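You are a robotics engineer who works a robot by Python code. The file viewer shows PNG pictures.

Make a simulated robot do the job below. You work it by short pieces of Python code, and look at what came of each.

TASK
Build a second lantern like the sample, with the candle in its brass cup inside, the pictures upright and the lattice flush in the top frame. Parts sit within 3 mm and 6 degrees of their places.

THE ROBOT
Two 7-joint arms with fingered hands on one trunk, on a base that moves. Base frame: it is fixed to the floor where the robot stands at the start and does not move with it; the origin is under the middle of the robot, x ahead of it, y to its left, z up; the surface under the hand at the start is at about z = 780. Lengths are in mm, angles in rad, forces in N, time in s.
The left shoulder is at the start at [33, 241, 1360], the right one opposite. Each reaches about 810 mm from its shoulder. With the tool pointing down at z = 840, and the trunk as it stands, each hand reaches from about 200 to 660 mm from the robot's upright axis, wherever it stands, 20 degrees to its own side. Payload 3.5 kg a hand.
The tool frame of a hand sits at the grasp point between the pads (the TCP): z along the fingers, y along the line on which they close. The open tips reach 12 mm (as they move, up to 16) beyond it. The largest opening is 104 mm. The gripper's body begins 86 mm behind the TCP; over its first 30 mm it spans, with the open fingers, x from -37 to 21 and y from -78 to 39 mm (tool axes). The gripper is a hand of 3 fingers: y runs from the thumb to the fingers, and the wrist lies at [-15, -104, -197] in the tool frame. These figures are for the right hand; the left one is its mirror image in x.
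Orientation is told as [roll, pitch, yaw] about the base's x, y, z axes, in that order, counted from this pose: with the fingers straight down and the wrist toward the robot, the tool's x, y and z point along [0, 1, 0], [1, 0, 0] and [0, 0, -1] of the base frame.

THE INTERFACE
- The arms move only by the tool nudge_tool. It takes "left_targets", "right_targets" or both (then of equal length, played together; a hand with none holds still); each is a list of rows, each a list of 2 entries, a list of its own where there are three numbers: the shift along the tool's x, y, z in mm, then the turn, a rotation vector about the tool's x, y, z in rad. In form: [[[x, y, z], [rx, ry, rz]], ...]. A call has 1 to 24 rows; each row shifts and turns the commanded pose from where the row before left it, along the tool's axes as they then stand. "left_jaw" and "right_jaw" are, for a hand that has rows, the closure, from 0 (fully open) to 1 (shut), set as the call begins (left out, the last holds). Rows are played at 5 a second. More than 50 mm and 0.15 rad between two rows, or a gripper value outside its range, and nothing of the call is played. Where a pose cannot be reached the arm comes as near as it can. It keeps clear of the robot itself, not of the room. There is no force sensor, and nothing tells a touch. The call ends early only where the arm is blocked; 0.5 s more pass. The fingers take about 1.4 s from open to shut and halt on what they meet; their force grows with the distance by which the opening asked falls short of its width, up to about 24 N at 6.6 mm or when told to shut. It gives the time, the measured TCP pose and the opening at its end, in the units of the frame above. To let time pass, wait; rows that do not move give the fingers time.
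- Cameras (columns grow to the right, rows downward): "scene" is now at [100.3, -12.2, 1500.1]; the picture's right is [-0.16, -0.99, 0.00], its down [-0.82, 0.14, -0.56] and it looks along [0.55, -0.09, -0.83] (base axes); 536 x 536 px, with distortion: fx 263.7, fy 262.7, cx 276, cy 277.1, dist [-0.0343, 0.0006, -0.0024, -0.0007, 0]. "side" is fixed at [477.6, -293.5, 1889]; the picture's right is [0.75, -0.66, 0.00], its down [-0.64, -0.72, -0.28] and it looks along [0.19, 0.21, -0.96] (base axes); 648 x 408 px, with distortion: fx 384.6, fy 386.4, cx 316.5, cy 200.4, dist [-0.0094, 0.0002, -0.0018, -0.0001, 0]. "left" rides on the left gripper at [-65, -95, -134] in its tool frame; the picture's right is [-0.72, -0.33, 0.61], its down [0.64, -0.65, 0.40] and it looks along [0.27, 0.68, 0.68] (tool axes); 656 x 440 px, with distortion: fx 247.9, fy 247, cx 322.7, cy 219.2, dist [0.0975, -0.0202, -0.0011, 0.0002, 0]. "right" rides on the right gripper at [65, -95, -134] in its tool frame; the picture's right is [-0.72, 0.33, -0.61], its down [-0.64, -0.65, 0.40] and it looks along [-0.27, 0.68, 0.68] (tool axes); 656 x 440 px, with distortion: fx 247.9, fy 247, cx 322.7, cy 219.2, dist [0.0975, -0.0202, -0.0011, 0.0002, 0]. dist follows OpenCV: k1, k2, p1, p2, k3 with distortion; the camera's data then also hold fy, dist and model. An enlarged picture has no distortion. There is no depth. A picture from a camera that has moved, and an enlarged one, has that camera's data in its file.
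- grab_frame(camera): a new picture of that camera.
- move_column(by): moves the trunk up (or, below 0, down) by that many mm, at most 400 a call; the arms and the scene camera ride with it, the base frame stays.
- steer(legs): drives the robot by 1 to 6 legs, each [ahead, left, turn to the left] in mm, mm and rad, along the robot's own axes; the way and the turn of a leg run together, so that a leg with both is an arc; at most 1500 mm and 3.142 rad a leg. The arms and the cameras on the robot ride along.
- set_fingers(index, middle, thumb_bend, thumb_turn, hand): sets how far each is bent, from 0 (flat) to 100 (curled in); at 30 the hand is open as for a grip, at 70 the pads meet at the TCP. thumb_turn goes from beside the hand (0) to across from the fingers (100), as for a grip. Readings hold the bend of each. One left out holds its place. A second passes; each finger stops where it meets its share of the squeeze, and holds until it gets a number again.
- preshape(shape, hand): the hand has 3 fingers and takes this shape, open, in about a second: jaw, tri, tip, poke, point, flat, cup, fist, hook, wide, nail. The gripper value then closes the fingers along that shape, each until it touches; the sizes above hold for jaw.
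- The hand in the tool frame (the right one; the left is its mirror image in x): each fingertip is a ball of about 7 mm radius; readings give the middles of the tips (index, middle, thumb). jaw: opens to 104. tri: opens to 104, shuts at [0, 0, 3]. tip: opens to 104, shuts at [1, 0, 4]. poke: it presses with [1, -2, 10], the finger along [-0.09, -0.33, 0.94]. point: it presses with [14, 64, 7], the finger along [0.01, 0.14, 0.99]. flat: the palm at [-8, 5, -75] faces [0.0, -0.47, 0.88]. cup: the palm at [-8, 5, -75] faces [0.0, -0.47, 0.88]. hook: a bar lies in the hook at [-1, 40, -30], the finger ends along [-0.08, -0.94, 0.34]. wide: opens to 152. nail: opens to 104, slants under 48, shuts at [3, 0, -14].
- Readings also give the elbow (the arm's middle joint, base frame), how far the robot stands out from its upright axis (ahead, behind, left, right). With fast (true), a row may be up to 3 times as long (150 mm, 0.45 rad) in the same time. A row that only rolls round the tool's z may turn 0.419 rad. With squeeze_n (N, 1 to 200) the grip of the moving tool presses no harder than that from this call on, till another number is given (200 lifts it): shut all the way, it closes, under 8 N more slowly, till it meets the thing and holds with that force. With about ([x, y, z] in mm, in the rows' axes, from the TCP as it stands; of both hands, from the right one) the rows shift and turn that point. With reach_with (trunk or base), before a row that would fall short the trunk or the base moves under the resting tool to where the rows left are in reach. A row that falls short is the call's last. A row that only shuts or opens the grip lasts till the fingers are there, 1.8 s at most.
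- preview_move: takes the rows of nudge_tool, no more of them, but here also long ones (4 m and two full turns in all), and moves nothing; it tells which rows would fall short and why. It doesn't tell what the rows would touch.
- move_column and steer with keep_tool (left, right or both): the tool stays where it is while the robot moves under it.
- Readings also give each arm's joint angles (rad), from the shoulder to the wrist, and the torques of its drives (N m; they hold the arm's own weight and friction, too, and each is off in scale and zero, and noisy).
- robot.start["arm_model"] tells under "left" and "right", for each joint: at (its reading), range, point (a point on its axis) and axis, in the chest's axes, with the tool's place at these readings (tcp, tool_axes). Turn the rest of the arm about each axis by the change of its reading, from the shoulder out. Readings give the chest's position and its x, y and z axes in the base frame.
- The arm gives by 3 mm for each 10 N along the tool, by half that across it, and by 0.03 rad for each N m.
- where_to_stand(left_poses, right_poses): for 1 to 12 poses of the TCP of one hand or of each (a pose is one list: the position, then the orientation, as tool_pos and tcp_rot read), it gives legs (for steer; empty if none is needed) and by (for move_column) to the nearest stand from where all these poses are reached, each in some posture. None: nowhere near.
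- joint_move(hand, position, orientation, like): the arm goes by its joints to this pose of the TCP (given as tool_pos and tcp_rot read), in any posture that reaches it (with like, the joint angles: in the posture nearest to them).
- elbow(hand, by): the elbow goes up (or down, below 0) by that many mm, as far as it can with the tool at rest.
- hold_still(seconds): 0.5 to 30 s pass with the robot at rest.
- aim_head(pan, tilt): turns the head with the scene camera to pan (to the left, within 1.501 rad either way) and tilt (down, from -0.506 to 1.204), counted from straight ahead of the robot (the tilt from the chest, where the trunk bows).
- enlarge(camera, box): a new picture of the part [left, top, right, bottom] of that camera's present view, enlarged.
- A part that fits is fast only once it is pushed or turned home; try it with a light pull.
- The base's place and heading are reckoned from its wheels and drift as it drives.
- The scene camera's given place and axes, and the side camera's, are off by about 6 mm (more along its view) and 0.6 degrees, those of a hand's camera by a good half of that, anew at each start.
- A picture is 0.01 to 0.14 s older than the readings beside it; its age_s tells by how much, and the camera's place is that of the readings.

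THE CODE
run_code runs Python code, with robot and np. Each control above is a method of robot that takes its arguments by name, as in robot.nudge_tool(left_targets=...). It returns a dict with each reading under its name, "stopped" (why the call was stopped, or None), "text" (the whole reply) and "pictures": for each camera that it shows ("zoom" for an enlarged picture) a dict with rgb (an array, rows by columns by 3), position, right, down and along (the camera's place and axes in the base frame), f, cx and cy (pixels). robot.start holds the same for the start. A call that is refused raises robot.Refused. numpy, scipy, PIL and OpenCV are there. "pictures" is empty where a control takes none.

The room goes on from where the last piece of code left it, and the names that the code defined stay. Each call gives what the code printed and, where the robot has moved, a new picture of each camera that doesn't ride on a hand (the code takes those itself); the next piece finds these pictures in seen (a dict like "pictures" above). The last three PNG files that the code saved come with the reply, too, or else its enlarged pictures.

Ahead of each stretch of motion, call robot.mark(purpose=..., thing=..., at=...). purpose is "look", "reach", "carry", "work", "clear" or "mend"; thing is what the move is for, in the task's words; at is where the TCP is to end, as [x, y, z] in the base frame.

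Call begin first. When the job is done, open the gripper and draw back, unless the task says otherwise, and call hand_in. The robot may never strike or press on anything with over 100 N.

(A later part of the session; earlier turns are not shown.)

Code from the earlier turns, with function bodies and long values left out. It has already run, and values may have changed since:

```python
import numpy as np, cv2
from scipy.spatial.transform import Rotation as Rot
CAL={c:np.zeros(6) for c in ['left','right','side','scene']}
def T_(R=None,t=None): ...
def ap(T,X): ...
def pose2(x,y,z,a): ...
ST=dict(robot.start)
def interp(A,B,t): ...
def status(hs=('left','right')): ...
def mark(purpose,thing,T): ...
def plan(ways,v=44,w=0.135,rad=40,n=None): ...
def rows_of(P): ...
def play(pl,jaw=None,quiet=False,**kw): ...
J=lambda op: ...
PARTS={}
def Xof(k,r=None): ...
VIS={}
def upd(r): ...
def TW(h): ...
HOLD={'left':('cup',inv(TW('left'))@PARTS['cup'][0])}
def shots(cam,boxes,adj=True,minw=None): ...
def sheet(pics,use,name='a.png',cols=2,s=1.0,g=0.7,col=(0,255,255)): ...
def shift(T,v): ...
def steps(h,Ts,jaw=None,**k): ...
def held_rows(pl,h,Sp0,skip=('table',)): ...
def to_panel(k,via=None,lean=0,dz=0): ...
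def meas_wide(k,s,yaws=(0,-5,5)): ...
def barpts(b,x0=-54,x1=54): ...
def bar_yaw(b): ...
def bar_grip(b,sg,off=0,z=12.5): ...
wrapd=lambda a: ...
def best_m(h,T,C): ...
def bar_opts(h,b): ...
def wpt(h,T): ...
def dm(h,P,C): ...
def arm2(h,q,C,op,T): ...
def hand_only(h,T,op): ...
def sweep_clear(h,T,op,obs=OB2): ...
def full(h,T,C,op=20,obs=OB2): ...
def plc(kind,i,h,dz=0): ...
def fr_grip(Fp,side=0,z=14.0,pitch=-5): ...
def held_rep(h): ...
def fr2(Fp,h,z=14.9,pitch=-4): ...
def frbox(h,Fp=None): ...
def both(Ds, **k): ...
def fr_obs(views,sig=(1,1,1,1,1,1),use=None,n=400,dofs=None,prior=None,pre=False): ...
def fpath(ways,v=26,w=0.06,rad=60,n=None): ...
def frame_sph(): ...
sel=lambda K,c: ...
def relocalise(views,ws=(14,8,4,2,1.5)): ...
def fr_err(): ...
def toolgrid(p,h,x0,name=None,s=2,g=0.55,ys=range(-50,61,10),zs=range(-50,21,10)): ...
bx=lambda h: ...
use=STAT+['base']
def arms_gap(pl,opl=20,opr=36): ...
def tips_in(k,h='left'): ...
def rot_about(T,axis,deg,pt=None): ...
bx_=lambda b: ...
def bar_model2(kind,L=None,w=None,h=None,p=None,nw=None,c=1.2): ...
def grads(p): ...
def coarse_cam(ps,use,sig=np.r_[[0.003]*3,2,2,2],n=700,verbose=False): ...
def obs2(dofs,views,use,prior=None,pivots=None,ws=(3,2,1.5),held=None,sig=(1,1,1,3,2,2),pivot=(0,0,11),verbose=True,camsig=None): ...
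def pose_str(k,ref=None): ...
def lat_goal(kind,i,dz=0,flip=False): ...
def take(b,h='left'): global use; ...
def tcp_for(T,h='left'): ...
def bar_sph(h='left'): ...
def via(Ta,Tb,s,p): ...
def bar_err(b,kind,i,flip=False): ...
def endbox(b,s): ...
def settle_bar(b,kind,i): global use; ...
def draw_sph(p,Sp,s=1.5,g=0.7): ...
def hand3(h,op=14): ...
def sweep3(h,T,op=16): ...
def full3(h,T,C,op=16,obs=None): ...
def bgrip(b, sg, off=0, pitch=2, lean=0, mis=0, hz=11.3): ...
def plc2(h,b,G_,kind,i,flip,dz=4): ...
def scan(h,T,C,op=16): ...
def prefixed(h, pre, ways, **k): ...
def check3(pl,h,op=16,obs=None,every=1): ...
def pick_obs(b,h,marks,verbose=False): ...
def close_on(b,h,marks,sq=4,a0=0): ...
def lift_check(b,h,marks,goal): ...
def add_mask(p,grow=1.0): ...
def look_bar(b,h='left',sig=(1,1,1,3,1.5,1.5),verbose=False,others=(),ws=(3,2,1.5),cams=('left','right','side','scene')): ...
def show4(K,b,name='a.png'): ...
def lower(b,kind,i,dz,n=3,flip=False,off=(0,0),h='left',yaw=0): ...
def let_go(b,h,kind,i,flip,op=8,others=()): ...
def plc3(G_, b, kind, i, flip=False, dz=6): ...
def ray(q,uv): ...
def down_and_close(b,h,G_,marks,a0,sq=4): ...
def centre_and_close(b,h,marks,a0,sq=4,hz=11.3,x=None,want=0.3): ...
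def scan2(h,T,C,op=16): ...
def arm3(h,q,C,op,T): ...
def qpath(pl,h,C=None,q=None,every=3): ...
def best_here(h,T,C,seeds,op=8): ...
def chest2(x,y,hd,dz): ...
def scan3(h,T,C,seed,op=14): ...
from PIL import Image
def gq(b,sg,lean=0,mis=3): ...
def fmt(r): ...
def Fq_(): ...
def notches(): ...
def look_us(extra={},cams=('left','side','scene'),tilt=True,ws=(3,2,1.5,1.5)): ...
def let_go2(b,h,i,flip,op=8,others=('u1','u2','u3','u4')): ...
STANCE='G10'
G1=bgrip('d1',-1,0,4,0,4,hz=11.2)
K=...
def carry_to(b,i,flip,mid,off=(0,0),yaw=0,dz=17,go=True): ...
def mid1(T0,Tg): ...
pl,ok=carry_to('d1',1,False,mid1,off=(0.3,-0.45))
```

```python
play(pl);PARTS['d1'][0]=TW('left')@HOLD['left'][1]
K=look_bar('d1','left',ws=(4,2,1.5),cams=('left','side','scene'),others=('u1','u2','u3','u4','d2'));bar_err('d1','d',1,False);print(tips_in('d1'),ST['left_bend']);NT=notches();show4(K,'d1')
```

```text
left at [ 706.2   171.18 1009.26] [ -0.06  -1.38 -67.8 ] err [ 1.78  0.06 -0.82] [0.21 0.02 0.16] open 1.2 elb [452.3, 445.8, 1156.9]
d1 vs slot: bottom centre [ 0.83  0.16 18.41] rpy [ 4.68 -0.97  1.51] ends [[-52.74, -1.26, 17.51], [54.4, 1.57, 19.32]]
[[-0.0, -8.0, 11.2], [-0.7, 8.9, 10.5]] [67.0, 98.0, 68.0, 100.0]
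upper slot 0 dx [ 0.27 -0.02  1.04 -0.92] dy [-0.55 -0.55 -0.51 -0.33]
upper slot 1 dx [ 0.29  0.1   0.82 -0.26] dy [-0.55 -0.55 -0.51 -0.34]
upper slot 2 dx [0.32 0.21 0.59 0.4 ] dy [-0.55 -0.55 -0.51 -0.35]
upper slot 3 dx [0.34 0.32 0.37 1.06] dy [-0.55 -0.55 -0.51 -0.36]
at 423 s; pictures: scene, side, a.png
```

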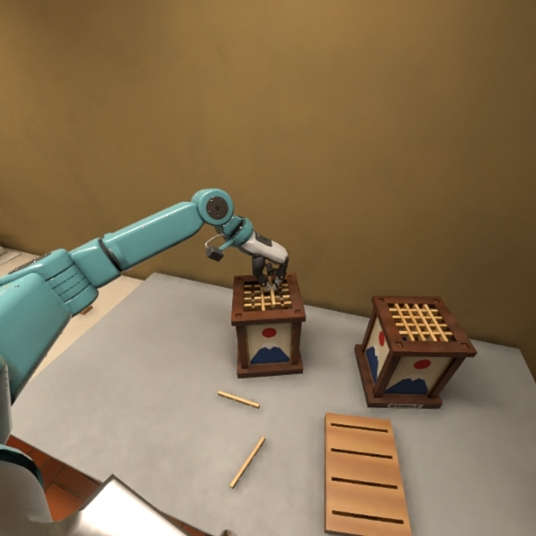

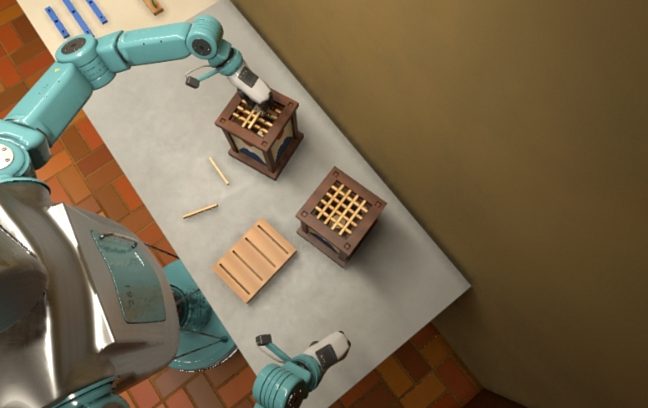

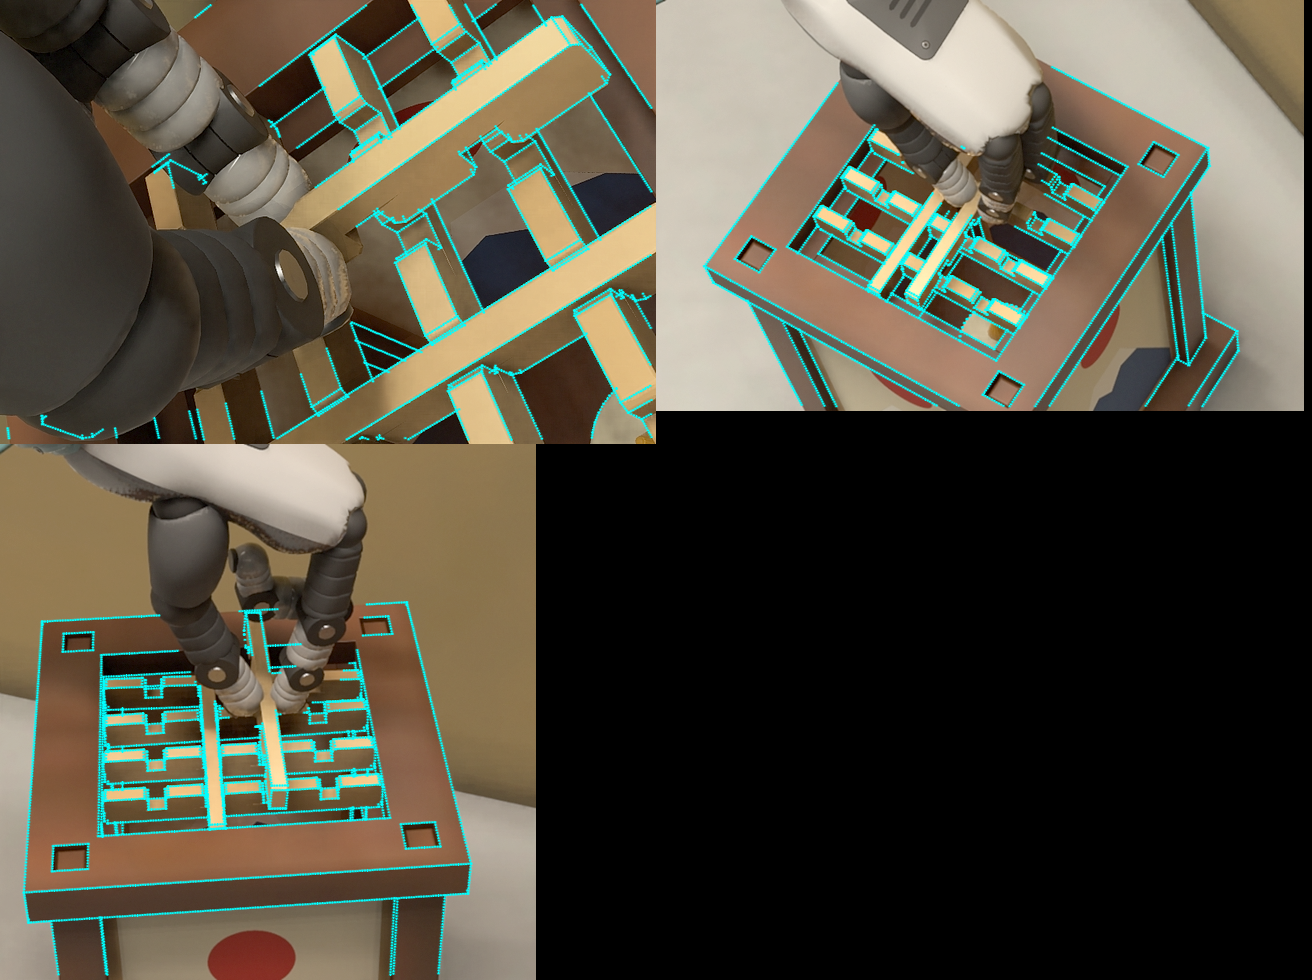

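```python
K=look_bar('d1','left',cams=('left','side','scene'));bar_err('d1','d',1,False);print(tips_in('d1'))
ps=shots('scene',[Xof('d1')],minw=50)
im=sel(K,'left')[0]['rgb'];Image.fromarray(im).resize((1312,880),Image.LANCZOS).save('a.png')
X=ap(PARTS['d1'][0],[[-54,-8,-4],[-54,8,16],[-30,8,16],[-30,-8,-4]]);ps=shots('scene',[X],minw=40)+shots('side',[X],minw=50);sheet(ps,use+['d1'],'b.png')
Image.fromarray(np.hstack([p['rgb'][:408,:536] for p in ps])).save('c.png')
```

```text
d1 vs slot: bottom centre [ 0.73 -0.17 17.94] rpy [ 4.72 -0.3   1.04] ends [[-52.85, -1.14, 17.66], [54.32, 0.81, 18.23]]
[[0.0, -7.6, 11.7], [-0.8, 9.2, 11.0]]
at 423 s; pictures: a.png, b.png, c.png
```

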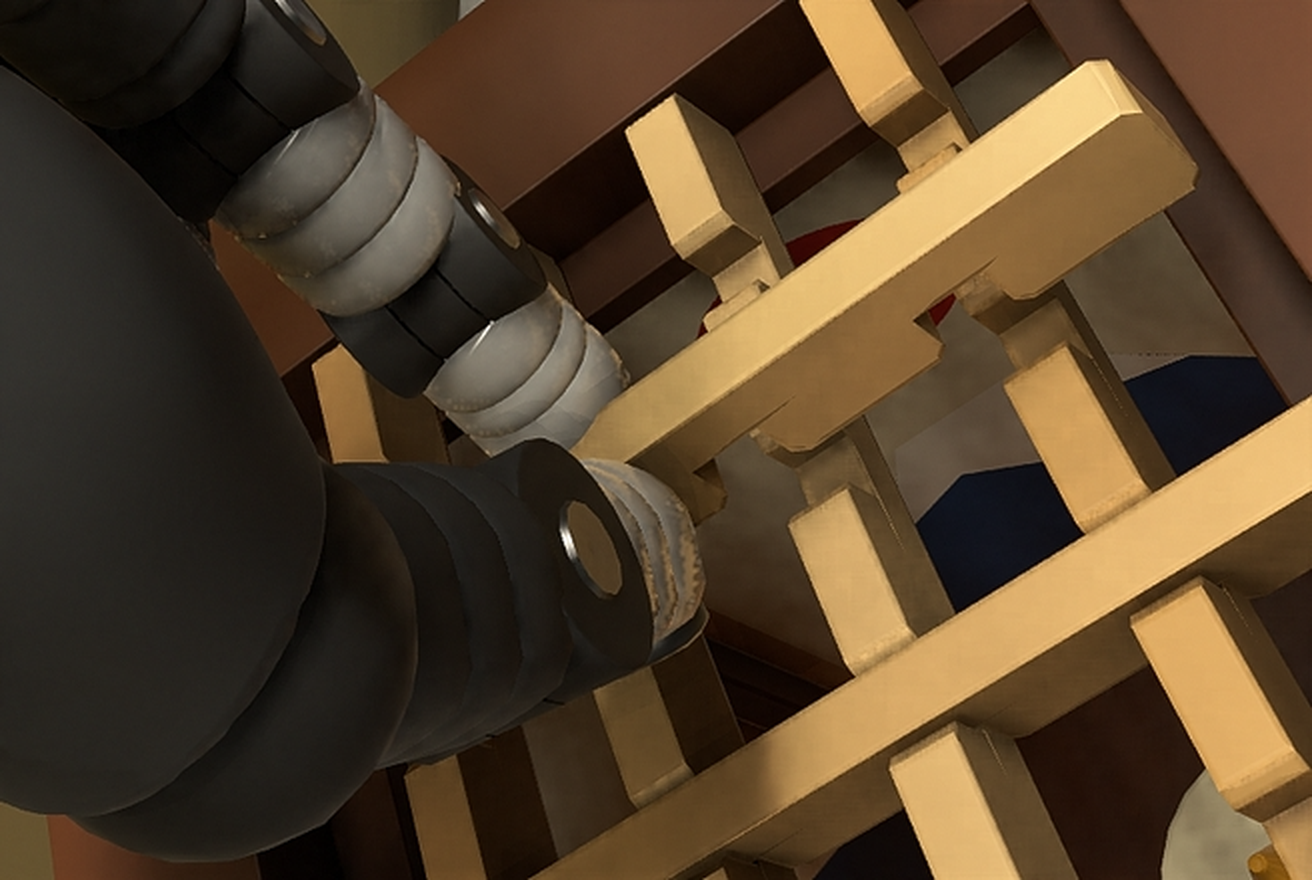

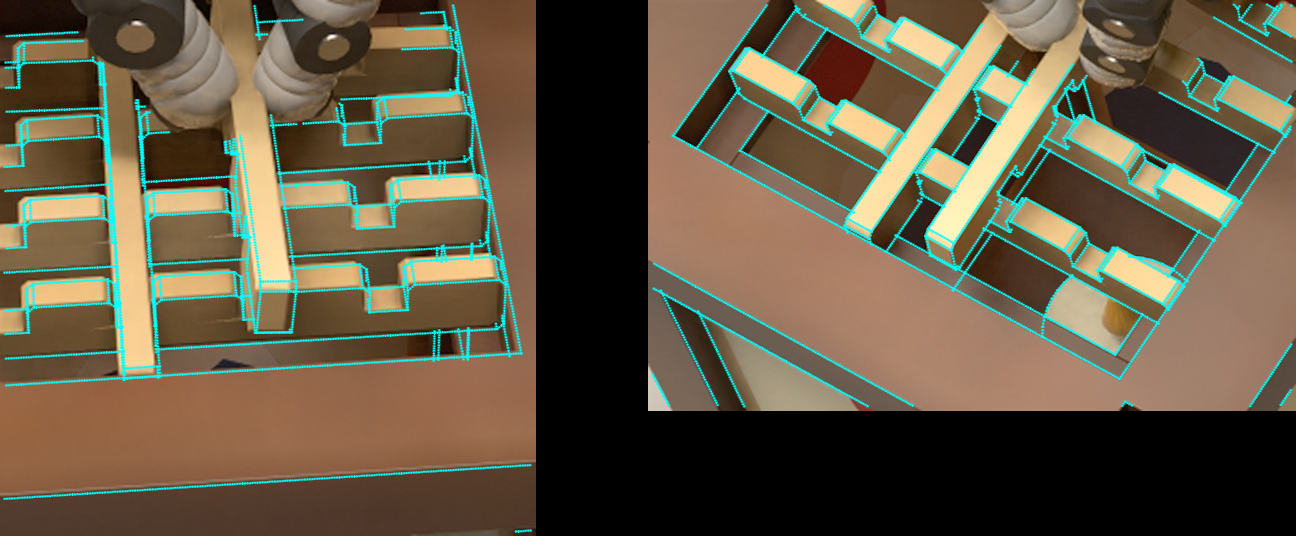

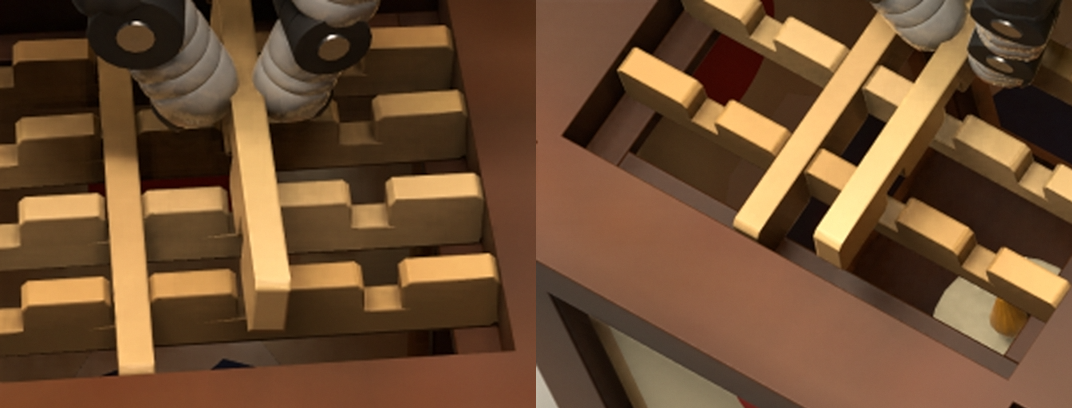

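```python
def lower2(b,i,flip,dz,off,yaw=0,roll=0,fr=(0.5,0.9,1.0),gain=1.0,keep_rot=False):
    T0=TW('left');G_=lat_goal('d',i,dz,flip)@pose2(off[0],off[1],0,yaw)@T_(Rot.from_rotvec([np.radians(roll),0,0]).as_matrix(),[0,0,0])
    if keep_rot:
        T1=shift(T0,G_[:3,3]-PARTS[b][0][:3,3])
    else: T1=tcp_for(G_,'left')
    z1=T1[2,3];T1=interp(T0,T1,gain);T1[2,3]=z1;Ts=[]
    for j,s in enumerate(fr):
        T=interp(T0,T1,min(1,(j+1)/max(1,len(fr)-1)));T[2,3]=T0[2,3]+(z1-T0[2,3])*s;Ts.append(T)
    steps('left',Ts)
def see(b,i,flip,others=('u1','u2','u3','u4')):
    for k in range(2): K=look_bar(b,'left',cams=('left','side','scene'),others=others,sig=(1,1,1,3,1.5,1.5) if k==0 else (0.2,0.2,0.2,0.5,0.3,0.3))
    bar_err(b,'d',i,flip);print(tips_in(b),ST['left_bend']);global NT;NT=notches();show4(K,b);return K
lower2('d1',1,False,13,(0.28,-0.25),0.2,2.5)
K=see('d1',1,False)
```

```text
left at [ 705.8   171.58 1004.46] [ -0.41  -4.07 -68.89] err [ 1.45  0.15 -1.5 ] [-0.32 -0.3  -0.15] open 1.2 elb [445.0, 452.8, 1151.1]
d1 vs slot: bottom centre [ 0.35 -0.61 12.88] rpy [ 2.36  0.24 -0.2 ] ends [[-53.24, -0.42, 13.11], [53.95, -0.8, 12.66]]
[[0.0, -7.4, 11.9], [-0.8, 9.4, 11.2]] [67.0, 98.0, 68.0, 100.0]
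upper slot 0 dx [ 0.28 -0.02  1.   -0.94] dy [-0.54 -0.57 -0.53 -0.36]
upper slot 1 dx [ 0.29  0.09  0.79 -0.27] dy [-0.54 -0.57 -0.53 -0.37]
upper slot 2 dx [0.3  0.2  0.57 0.4 ] dy [-0.54 -0.57 -0.53 -0.38]
upper slot 3 dx [0.32 0.32 0.36 1.07] dy [-0.54 -0.57 -0.53 -0.39]
at 423 s; pictures: scene, side, a.png
```

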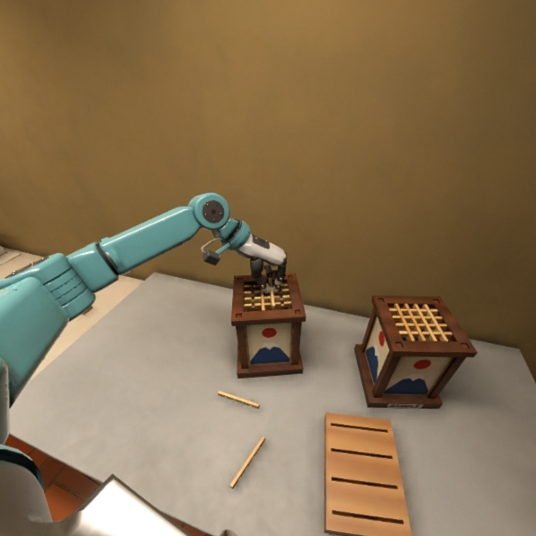

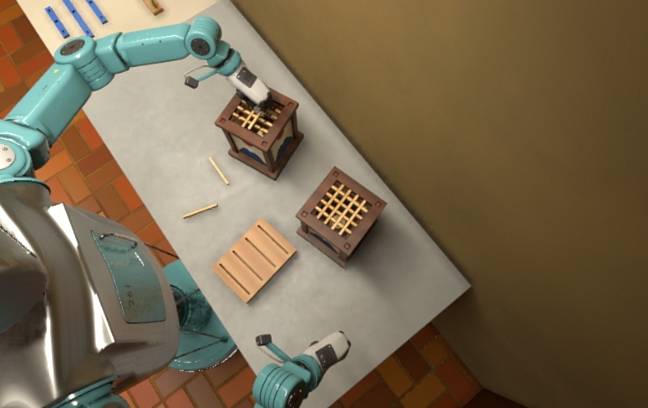

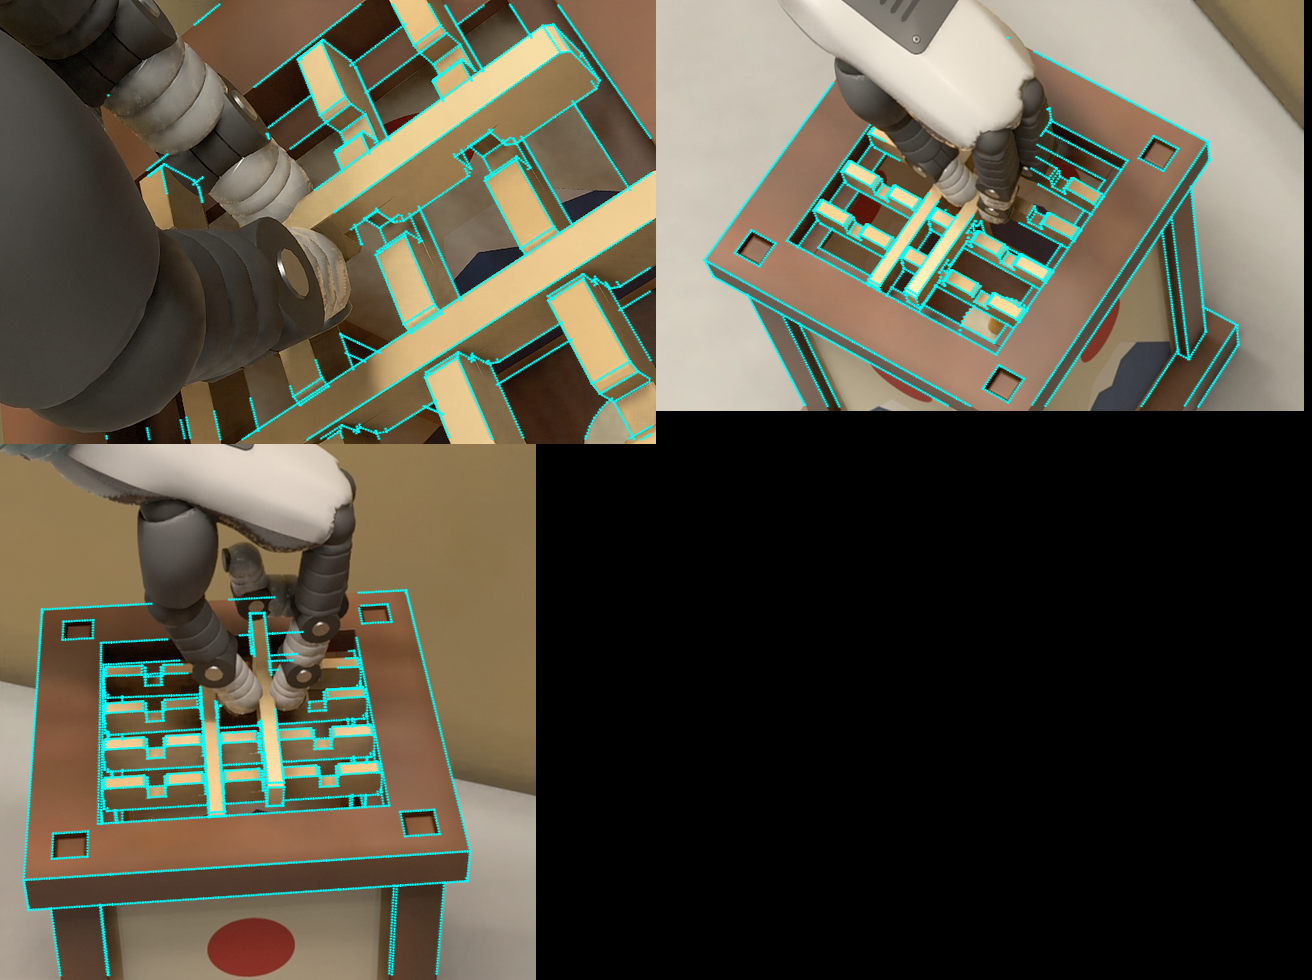

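```python
lower2('d1',1,False,6.3,(0.22,-0.3),keep_rot=True,fr=(0.3,0.65,0.92,1.0))
K=see('d1',1,False)
```

```text
left at [706.09 171.08 997.86] [ -0.41  -4.07 -68.89] err [ 1.82 -0.51 -1.64] [-0.08 -0.13  0.02] open 1.2 elb [446.5, 452.8, 1148.0]
d1 vs slot: bottom centre [0.26 0.04 5.67] rpy [ 4.16  0.11 -0.1 ] ends [[-53.34, 0.13, 5.77], [53.85, -0.05, 5.57]]
[[0.0, -7.4, 12.2], [-0.8, 9.4, 10.9]] [67.0, 98.0, 68.0, 100.0]
upper slot 0 dx [ 0.3  -0.    1.05 -0.89] dy [-0.56 -0.58 -0.53 -0.36]
upper slot 1 dx [ 0.3   0.11  0.81 -0.25] dy [-0.56 -0.58 -0.53 -0.37]
upper slot 2 dx [0.29 0.22 0.57 0.39] dy [-0.56 -0.58 -0.53 -0.38]
upper slot 3 dx [0.29 0.34 0.33 1.03] dy [-0.56 -0.58 -0.54 -0.39]
at 424 s; pictures: scene, side, a.png
```

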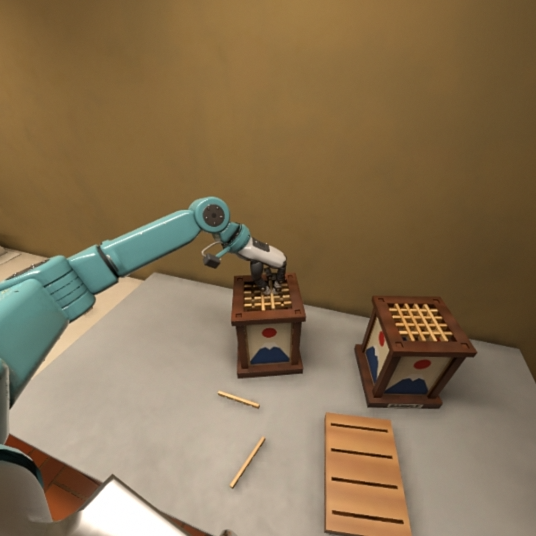

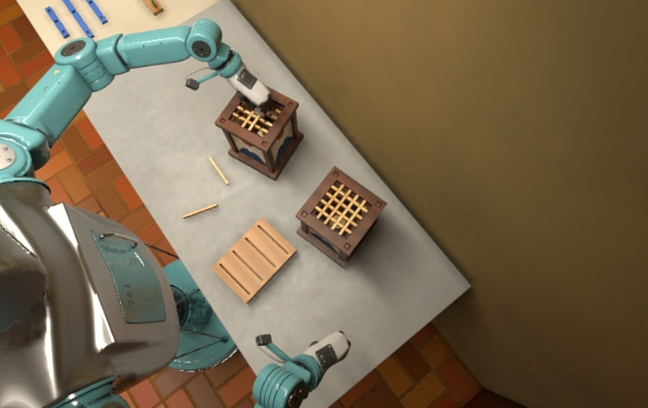

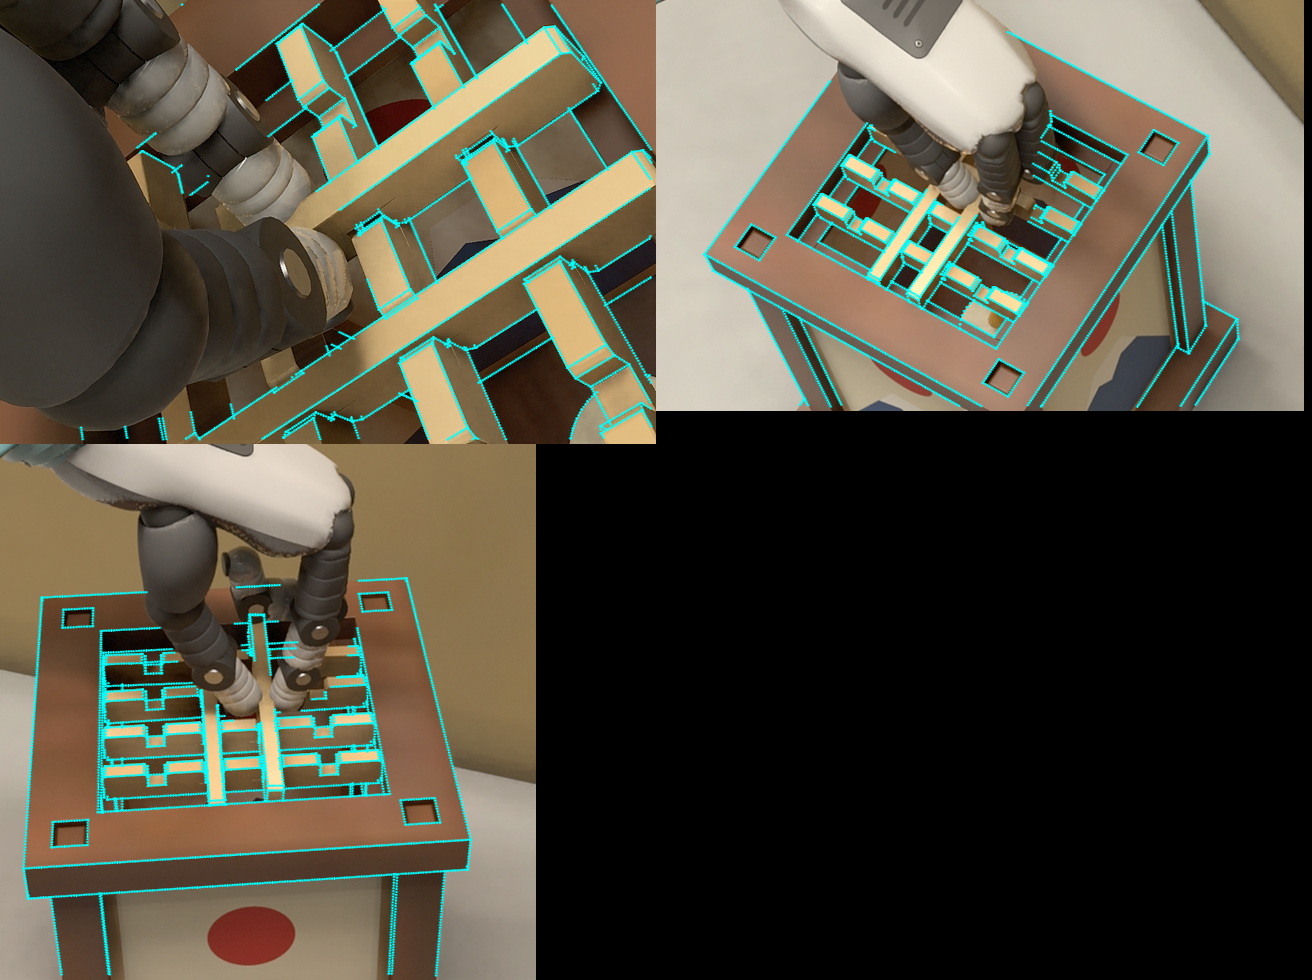

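```python
K=let_go2('d1','left',1,False,op=8,others=('u1','u2','u3','u4','d2'));bar_err('d2','d',2,True);show4(K,'d1')
```

```text
[[-0.9, 12.5, 3.9], [9.2, -1.4, -49.6], [-0.2, -12.2, 3.0]] [65.0, 95.0, 66.0, 100.0] 10.1 425.8
d1 vs slot: bottom centre [ 0.09 -0.18  0.16] rpy [ 0.64 -0.08  0.5 ] ends [[-53.51, -0.65, 0.08], [53.68, 0.29, 0.23]]
[[0.9, -13.3, 18.0], [0.5, 11.4, 16.9]]
upper slot 0 dx [ 0.32  0.22  0.36 -0.48] dy [-0.56 -0.56 -0.52 -0.37]
upper slot 1 dx [0.31 0.28 0.29 0.14] dy [-0.56 -0.56 -0.52 -0.38]
upper slot 2 dx [0.3  0.35 0.22 0.76] dy [-0.56 -0.56 -0.52 -0.39]
upper slot 3 dx [0.28 0.41 0.15 1.38] dy [-0.56 -0.56 -0.52 -0.4 ]
d2 vs slot: bottom centre [-0.37  0.68  0.  ] rpy [0.   0.   0.22] ends [[-53.97, 0.47, 0.0], [53.22, 0.89, 0.0]]
at 426 s; pictures: scene, side, a.png
```

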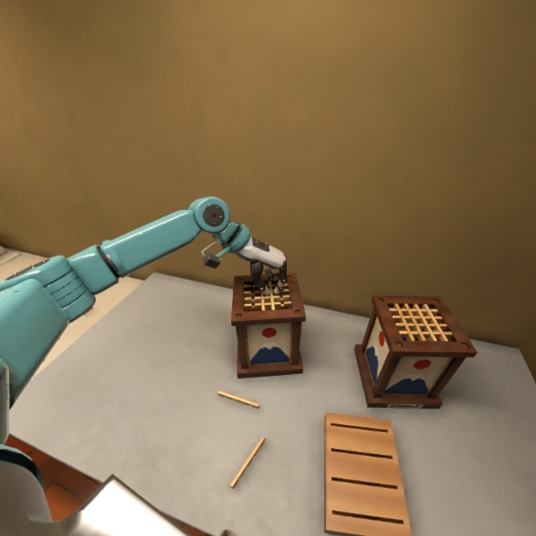

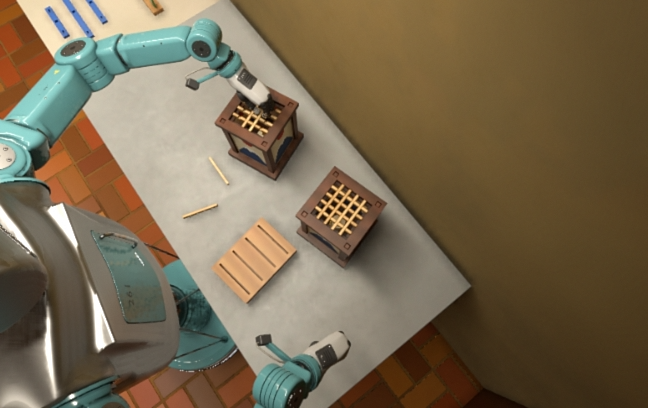

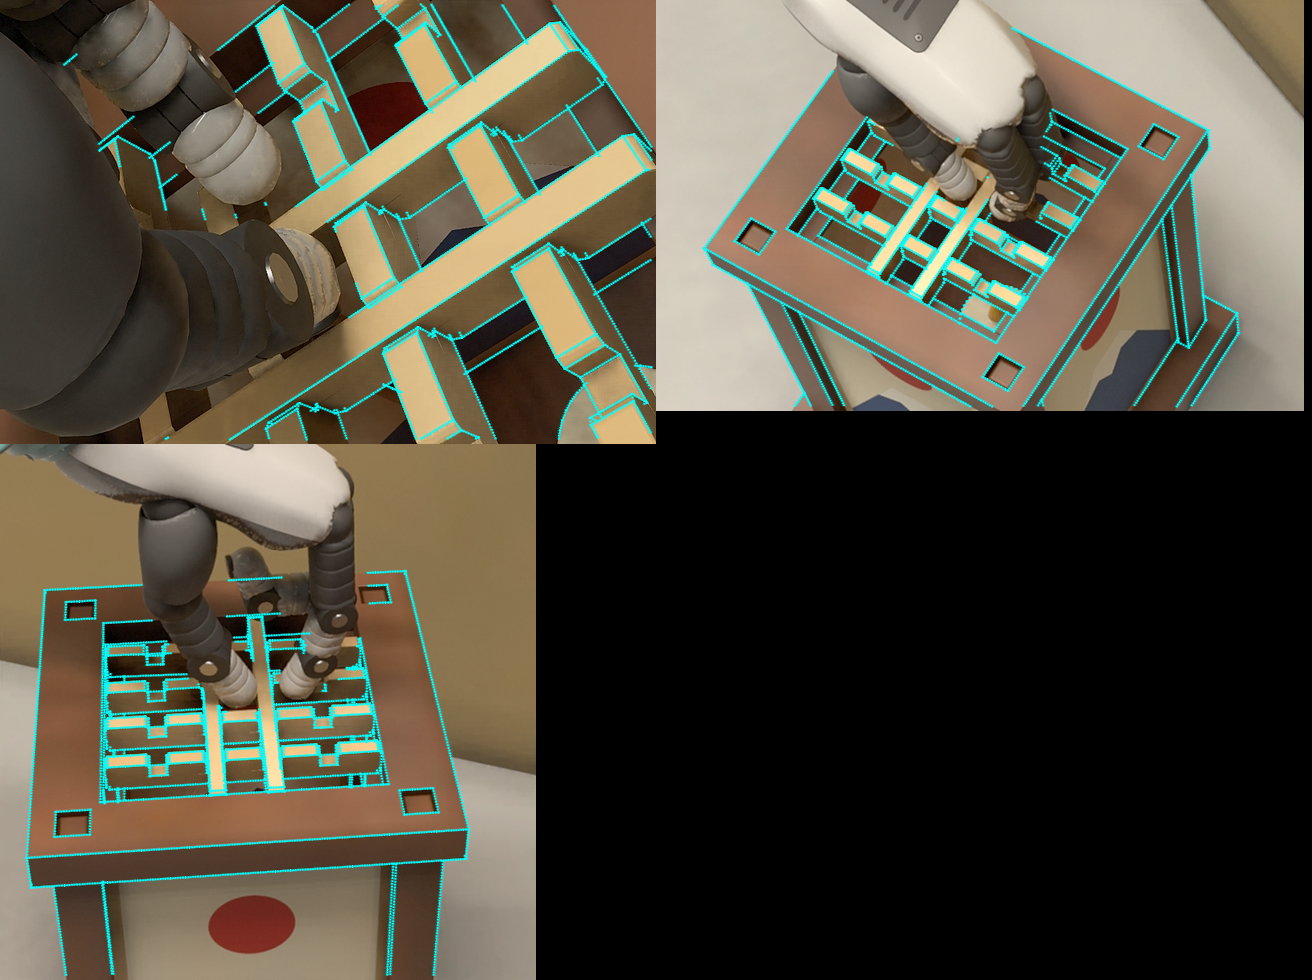

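```python
settle_bar('d1','d',1);settle_bar('d2','d',2)
G3=bgrip('d3',1,0,3.5,0,4,hz=11.0);T0=TW('left')
def reach_plan(G_,ws,hov=26):
    T0=TW('left');pre=[shift(T0,[0,0,z]) for z in (4,14)]
    pl=prefixed('left',pre,{'left':[shift(T0,[0,0,48])]+ws+[shift(G_,[0,0,hov+45]),shift(G_,[0,0,hov+6])]},v=44,rad=30);pl['left']+=[shift(G_,[0,0,hov+z]) for z in (2,0)]
    check3(pl,'left',15,every=2);r=robot.preview_move(left_targets=rows_of(pl['left'])[:24]);print(r['text'][:200],len(pl['left']));return pl,'every row' in r['text']
w=interp(T0,G3,0.6);w[:3,3]=[G3[0,3]-8,G3[1,3],1036]
w2=shift(G3,[-10,0,150])
pl,ok=reach_plan(G3,[w,w2]);print(sweep3('left',G3,15))
```

```text
0 [ 704.  172. 1003.] m0.87 e0.0 elb [ 451.  446. 1149.] hand (-1.4, 'top', 0) arm (164.6, 'top', 0)
2 [ 704.  172. 1031.] m0.82 e0.0 elb [ 455.  446. 1160.] hand (27.1, 'top', 0) arm (192.0, 'top', 5)
4 [ 651.  185. 1043.] m0.62 e0.0 elb [ 419.  491. 1174.] hand (39.7, 'top', 0) arm (214.6, 'top', 3)
6 [ 588.  200. 1040.] m0.27 e0.0 elb [ 379.  525. 1192.] hand (40.1, 'top', 9) arm (226.9, 'top', 2)
8 [ 533.  214. 1030.] m0.00 e0.8 elb [ 356.  540. 1204.] hand (61.0, 'top', 9) arm (248.6, 'top', 1)
10 [528. 215. 984.] m0.00 e6.5 elb [ 375.  525. 1178.] hand (42.0, 'top', 11) arm (212.5, 'top', 0)
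12 [530. 215. 920.] m0.06 e0.0 elb [ 384.  507. 1140.] hand (26.0, 'top', 17) arm (169.3, 'top', 0)
14 [537. 215. 844.] m0.24 e0.0 elb [ 378.  497. 1110.] hand (26.7, 'postNL', 17) arm (119.6, 'top', 0)
16 [537. 215. 821.] m0.30 e0.0 elb [ 376.  493. 1101.] hand (26.7, 'postNL', 17) arm (111.2, 'top', 0)
17 [537. 215. 819.] m0.31 e0.0 elb [ 375.  493. 1099.] hand (26.8, 'postNL', 17) arm (110.6, 'top', 0)
left hand would fall short: row 10, 11 (row 10: joint 4 at its end (1 is at the shoulder); short by 22.0 mm and 0.122 rad; another posture of the arm reaches the last pose; with reach_with the robot l 19
(18.9, 'top', 26)
at 426 s; pictures: scene, side
```

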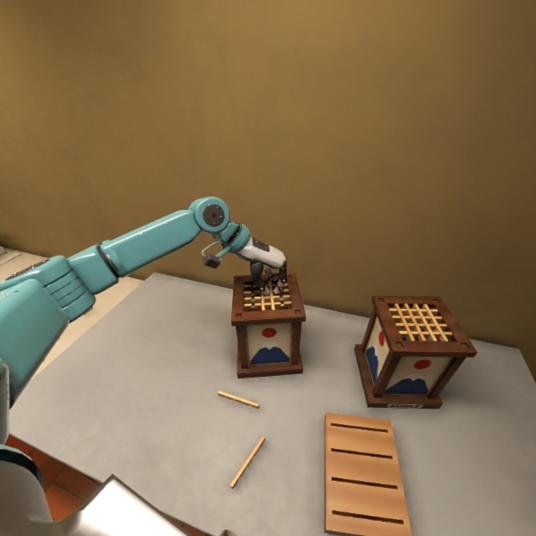

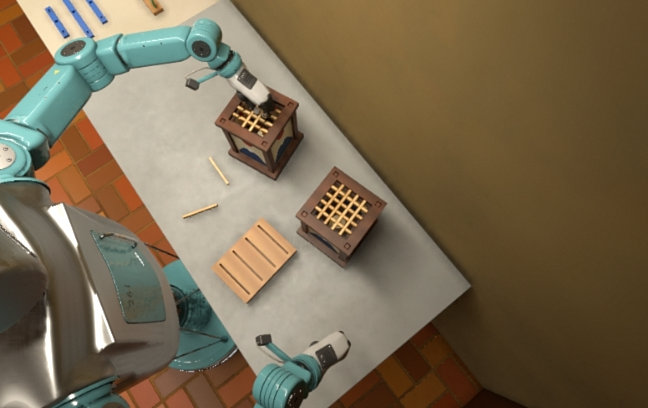

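```python
T0=TW('left');steps('left',[shift(T0,[0,0,z]) for z in (4,14,32,46)])
K=look_us({'d2':'xyzabc','d1':'xyzabc'},tilt=False);bar_err('d2','d',2,True);bar_err('d1','d',1,False);NT=notches();show4(K,'d2')
settle_bar('d1','d',1);settle_bar('d2','d',2)
mark('reach','lattice bar',G3)
r=upd(robot.steer(legs=[[-65,0,0]]));print(r['stopped'],ST['robot x, y, heading'])
CAL['G11']=CAL[STANCE].copy();STANCE='G11';VIS.clear()
Ks=relocalise({'left':['frame','base','sample'],'scene':['frame','base','sample','rack']},ws=(14,8,4,2,1.5))
K=pick_obs('d3','left',['frame','base']);print(pose_str('d3'));status()
```

```text
left at [ 704.02  172.13 1044.06] [ -0.47  -3.9  -68.89] err [-0.43  0.51 -0.65] [ 0.06 -0.06  0.03] open 8.8 elb [450.9, 453.8, 1169.6]
d2 vs slot: bottom centre [-0.43  0.64  0.3 ] rpy [0.26 0.12 0.3 ] ends [[-54.03, 0.36, 0.41], [53.16, 0.92, 0.18]]
d1 vs slot: bottom centre [ 0.18 -0.49  0.23] rpy [-0.58 -0.01  0.48] ends [[-53.41, -0.94, 0.22], [53.78, -0.04, 0.24]]
upper slot 0 dx [ 0.36  0.24  0.38 -0.47] dy [-0.55 -0.55 -0.57 -0.38]
upper slot 1 dx [0.37 0.33 0.3  0.15] dy [-0.55 -0.55 -0.57 -0.39]
upper slot 2 dx [0.38 0.41 0.23 0.77] dy [-0.55 -0.55 -0.57 -0.4 ]
upper slot 3 dx [0.39 0.5  0.15 1.39] dy [-0.55 -0.56 -0.57 -0.41]
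None [47.4, 59.8, -0.209]
  le:1521/1543(0.22) le:1698/1725(0.29) le:798/801(0.20)
  left adj [-0.02 -0.02  0.03] [ 0.29 -1.13  0.32] sd [0.18 0.2  0.2  0.06 0.07 0.05]
  sc:1371/1448(0.27) sc:1089/1102(0.26) sc:1067/1081(0.15) sc:495/508(0.19)
  scene adj [0.01 0.05 0.04] [ 1.29  0.44 -0.67] sd [0.3  0.27 0.12 0.19 0.19 0.1 ]
left [ 0.02 -0.04 -0.18] [ 0.44 -0.41  2.49] sd [0.14 0.11 0.15]
right [-0.22  0.2  -0.07] [ 0.45 -1.94 -0.72] sd [0.16 0.16 0.16]
scene [-0.08 -0.29 -0.12] [ 0.53  7.87 -4.77] sd [0.17 0.18 0.19]
G11 [-0.01  0.   -1.17] [-3.59  3.05  0.04] rms [0.06 0.07 0.06 0.62 0.65 0.69]
TW [ 638.41  186.41 1045.64] TR [ 637.85  186.36 1045.26] tips [[29.3, 109.6, 264.2], [8.0, 99.1, 262.9]] closed [[27.2, 109.1, 263.6], [8.9, 99.8, 263.0]] [66.0, 93.0, 66.0, 100.0] 8.8
d3 at [536.04 215.2  778.94] rpy [  0.     0.   -95.67]
left [ 638.41  186.41 1045.64] [ -0.68  -3.91 -68.88] open 8.8 q [ 1.27  0.92 -0.96  1.52  1.64 -1.2  -0.49] elb [386.4, 466.6, 1165.4]
right [ 395.16 -343.19  991.48] [ -0.18  -0.06 -16.36] open 8.0 q [ 0.46  1.14 -0.35  2.3   0.79 -1.44  0.86] elb [69.2, -466.2, 1116.6]
at 428 s; pictures: scene, side, a.png
```

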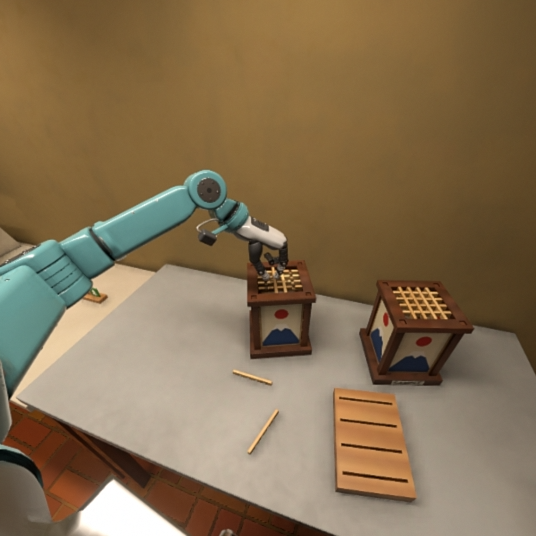

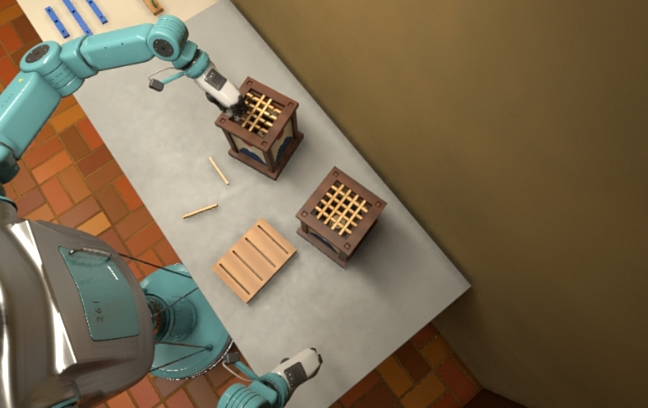

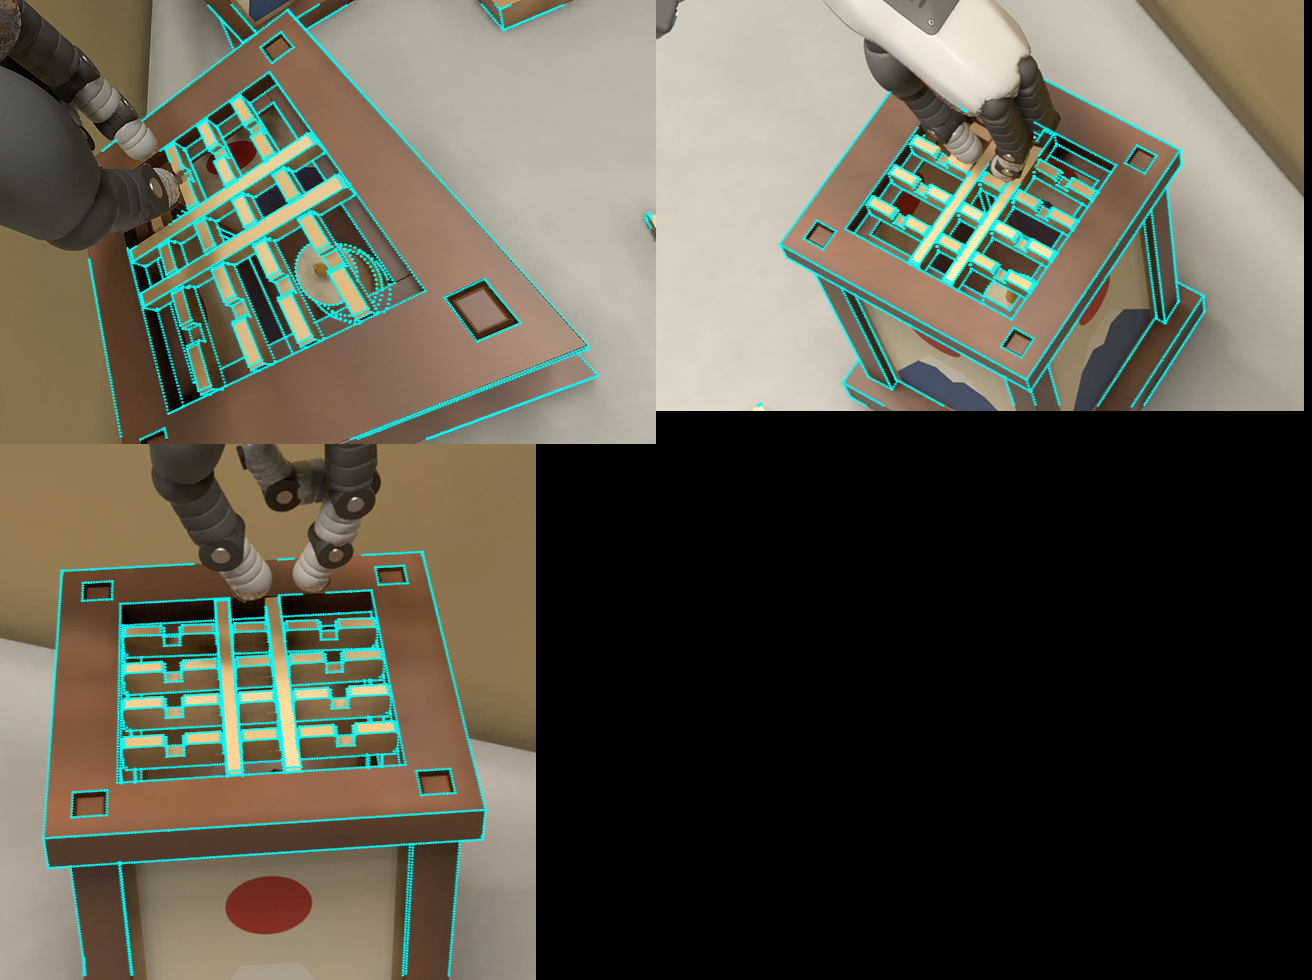

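```python
G3=bgrip('d3',1,0,3.5,0,4,hz=11.0);T0=TW('left')
w=interp(T0,G3,0.55);w[:3,3]=[G3[0,3]-2,G3[1,3],1030];w2=shift(G3,[-10,0,150])
pl=plan({'left':[w,w2,shift(G3,[0,0,70]),shift(G3,[0,0,32])]},v=44,rad=35);pl['left']+=[shift(G3,[0,0,26+z]) for z in (2,0)]
check3(pl,'left',15,every=1);r=robot.preview_move(left_targets=rows_of(pl['left']));print(r['text'][:200])
if 'every row' in r['text']:
    mark('reach','lattice bar',G3);play(pl,jaw={'left':J(15)},squeeze_n=13)
    K=pick_obs('d3','left',['frame','base']);print(pose_str('d3'));show4(K,'d3')
```

```text
0 [ 629.  189. 1044.] m0.84 e0.0 elb [ 384.  472. 1170.] hand (40.2, 'top', 0) arm (216.0, 'top', 0)
1 [ 611.  194. 1042.] m0.76 e0.0 elb [ 370.  489. 1173.] hand (37.8, 'top', 0) arm (218.9, 'top', 0)
2 [ 591.  200. 1038.] m0.61 e0.0 elb [ 355.  505. 1177.] hand (39.2, 'top', 9) arm (222.9, 'top', 0)
3 [ 570.  205. 1035.] m0.47 e0.0 elb [ 342.  517. 1182.] hand (43.2, 'top', 9) arm (229.7, 'top', 1)
4 [ 549.  211. 1032.] m0.35 e0.0 elb [ 332.  526. 1186.] hand (51.6, 'top', 9) arm (238.7, 'top', 0)
5 [ 536.  215. 1022.] m0.26 e0.0 elb [ 328.  529. 1185.] hand (54.6, 'top', 9) arm (239.7, 'top', 0)
6 [ 532.  215. 1002.] m0.23 e0.0 elb [ 332.  524. 1176.] hand (46.2, 'top', 10) arm (227.4, 'top', 0)
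7 [530. 215. 981.] m0.22 e0.0 elb [ 337.  517. 1164.] hand (39.6, 'top', 11) arm (213.2, 'top', 0)
8 [528. 215. 960.] m0.23 e0.0 elb [ 344.  507. 1151.] hand (34.7, 'top', 12) arm (199.2, 'top', 0)
9 [529. 215. 922.] m0.28 e0.0 elb [ 346.  498. 1133.] hand (26.3, 'top', 17) arm (171.4, 'top', 0)
10 [534. 215. 880.] m0.37 e0.0 elb [ 342.  492. 1117.] hand (23.7, 'top', 26) arm (140.4, 'top', 0)
11 [537. 215. 844.] m0.46 e0.0 elb [ 340.  486. 1103.] hand (26.7, 'postNL', 17) arm (119.9, 'top', 0)
12 [537. 215. 825.] m0.50 e0.0 elb [ 338.  483. 1095.] hand (26.7, 'postNL', 17) arm (112.6, 'top', 0)
13 [537. 215. 821.] m0.51 e0.0 elb [ 337.  482. 1093.] hand (26.7, 'postNL', 17) arm (111.3, 'top', 0)
14 [537. 215. 819.] m0.52 e0.0 elb [ 337.  482. 1092.] hand (26.7, 'postNL', 17) arm (110.8, 'top', 0)
every row is in reach
left fingertips at the last pose, as now bent (base frame): [[547.0, 222.0, 814.0], [536.0, 232.0, 866.0], [524.0, 223.0, 816.0]]
left at [537.59 214.38 818.06] [-0.01  3.56 -1.92] err [ 0.95 -0.8  -1.15] [-0.01  0.06 -0.25] open 16.3 elb [326.6, 484.9, 1090.0]
TW [536.69 215.66 818.13] TR [537.59 214.38 818.06] tips [[-0.0, 15.2, 33.3], [1.3, -15.3, 37.5]] closed [[-1.0, 9.9, 34.8], [0.3, -10.5, 36.9]] [63.0, 93.0, 64.0, 100.0] 16.3
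d3 at [535.96 215.35 778.94] rpy [  0.     0.   -95.69]
at 432 s; pictures: scene, side, a.png
```

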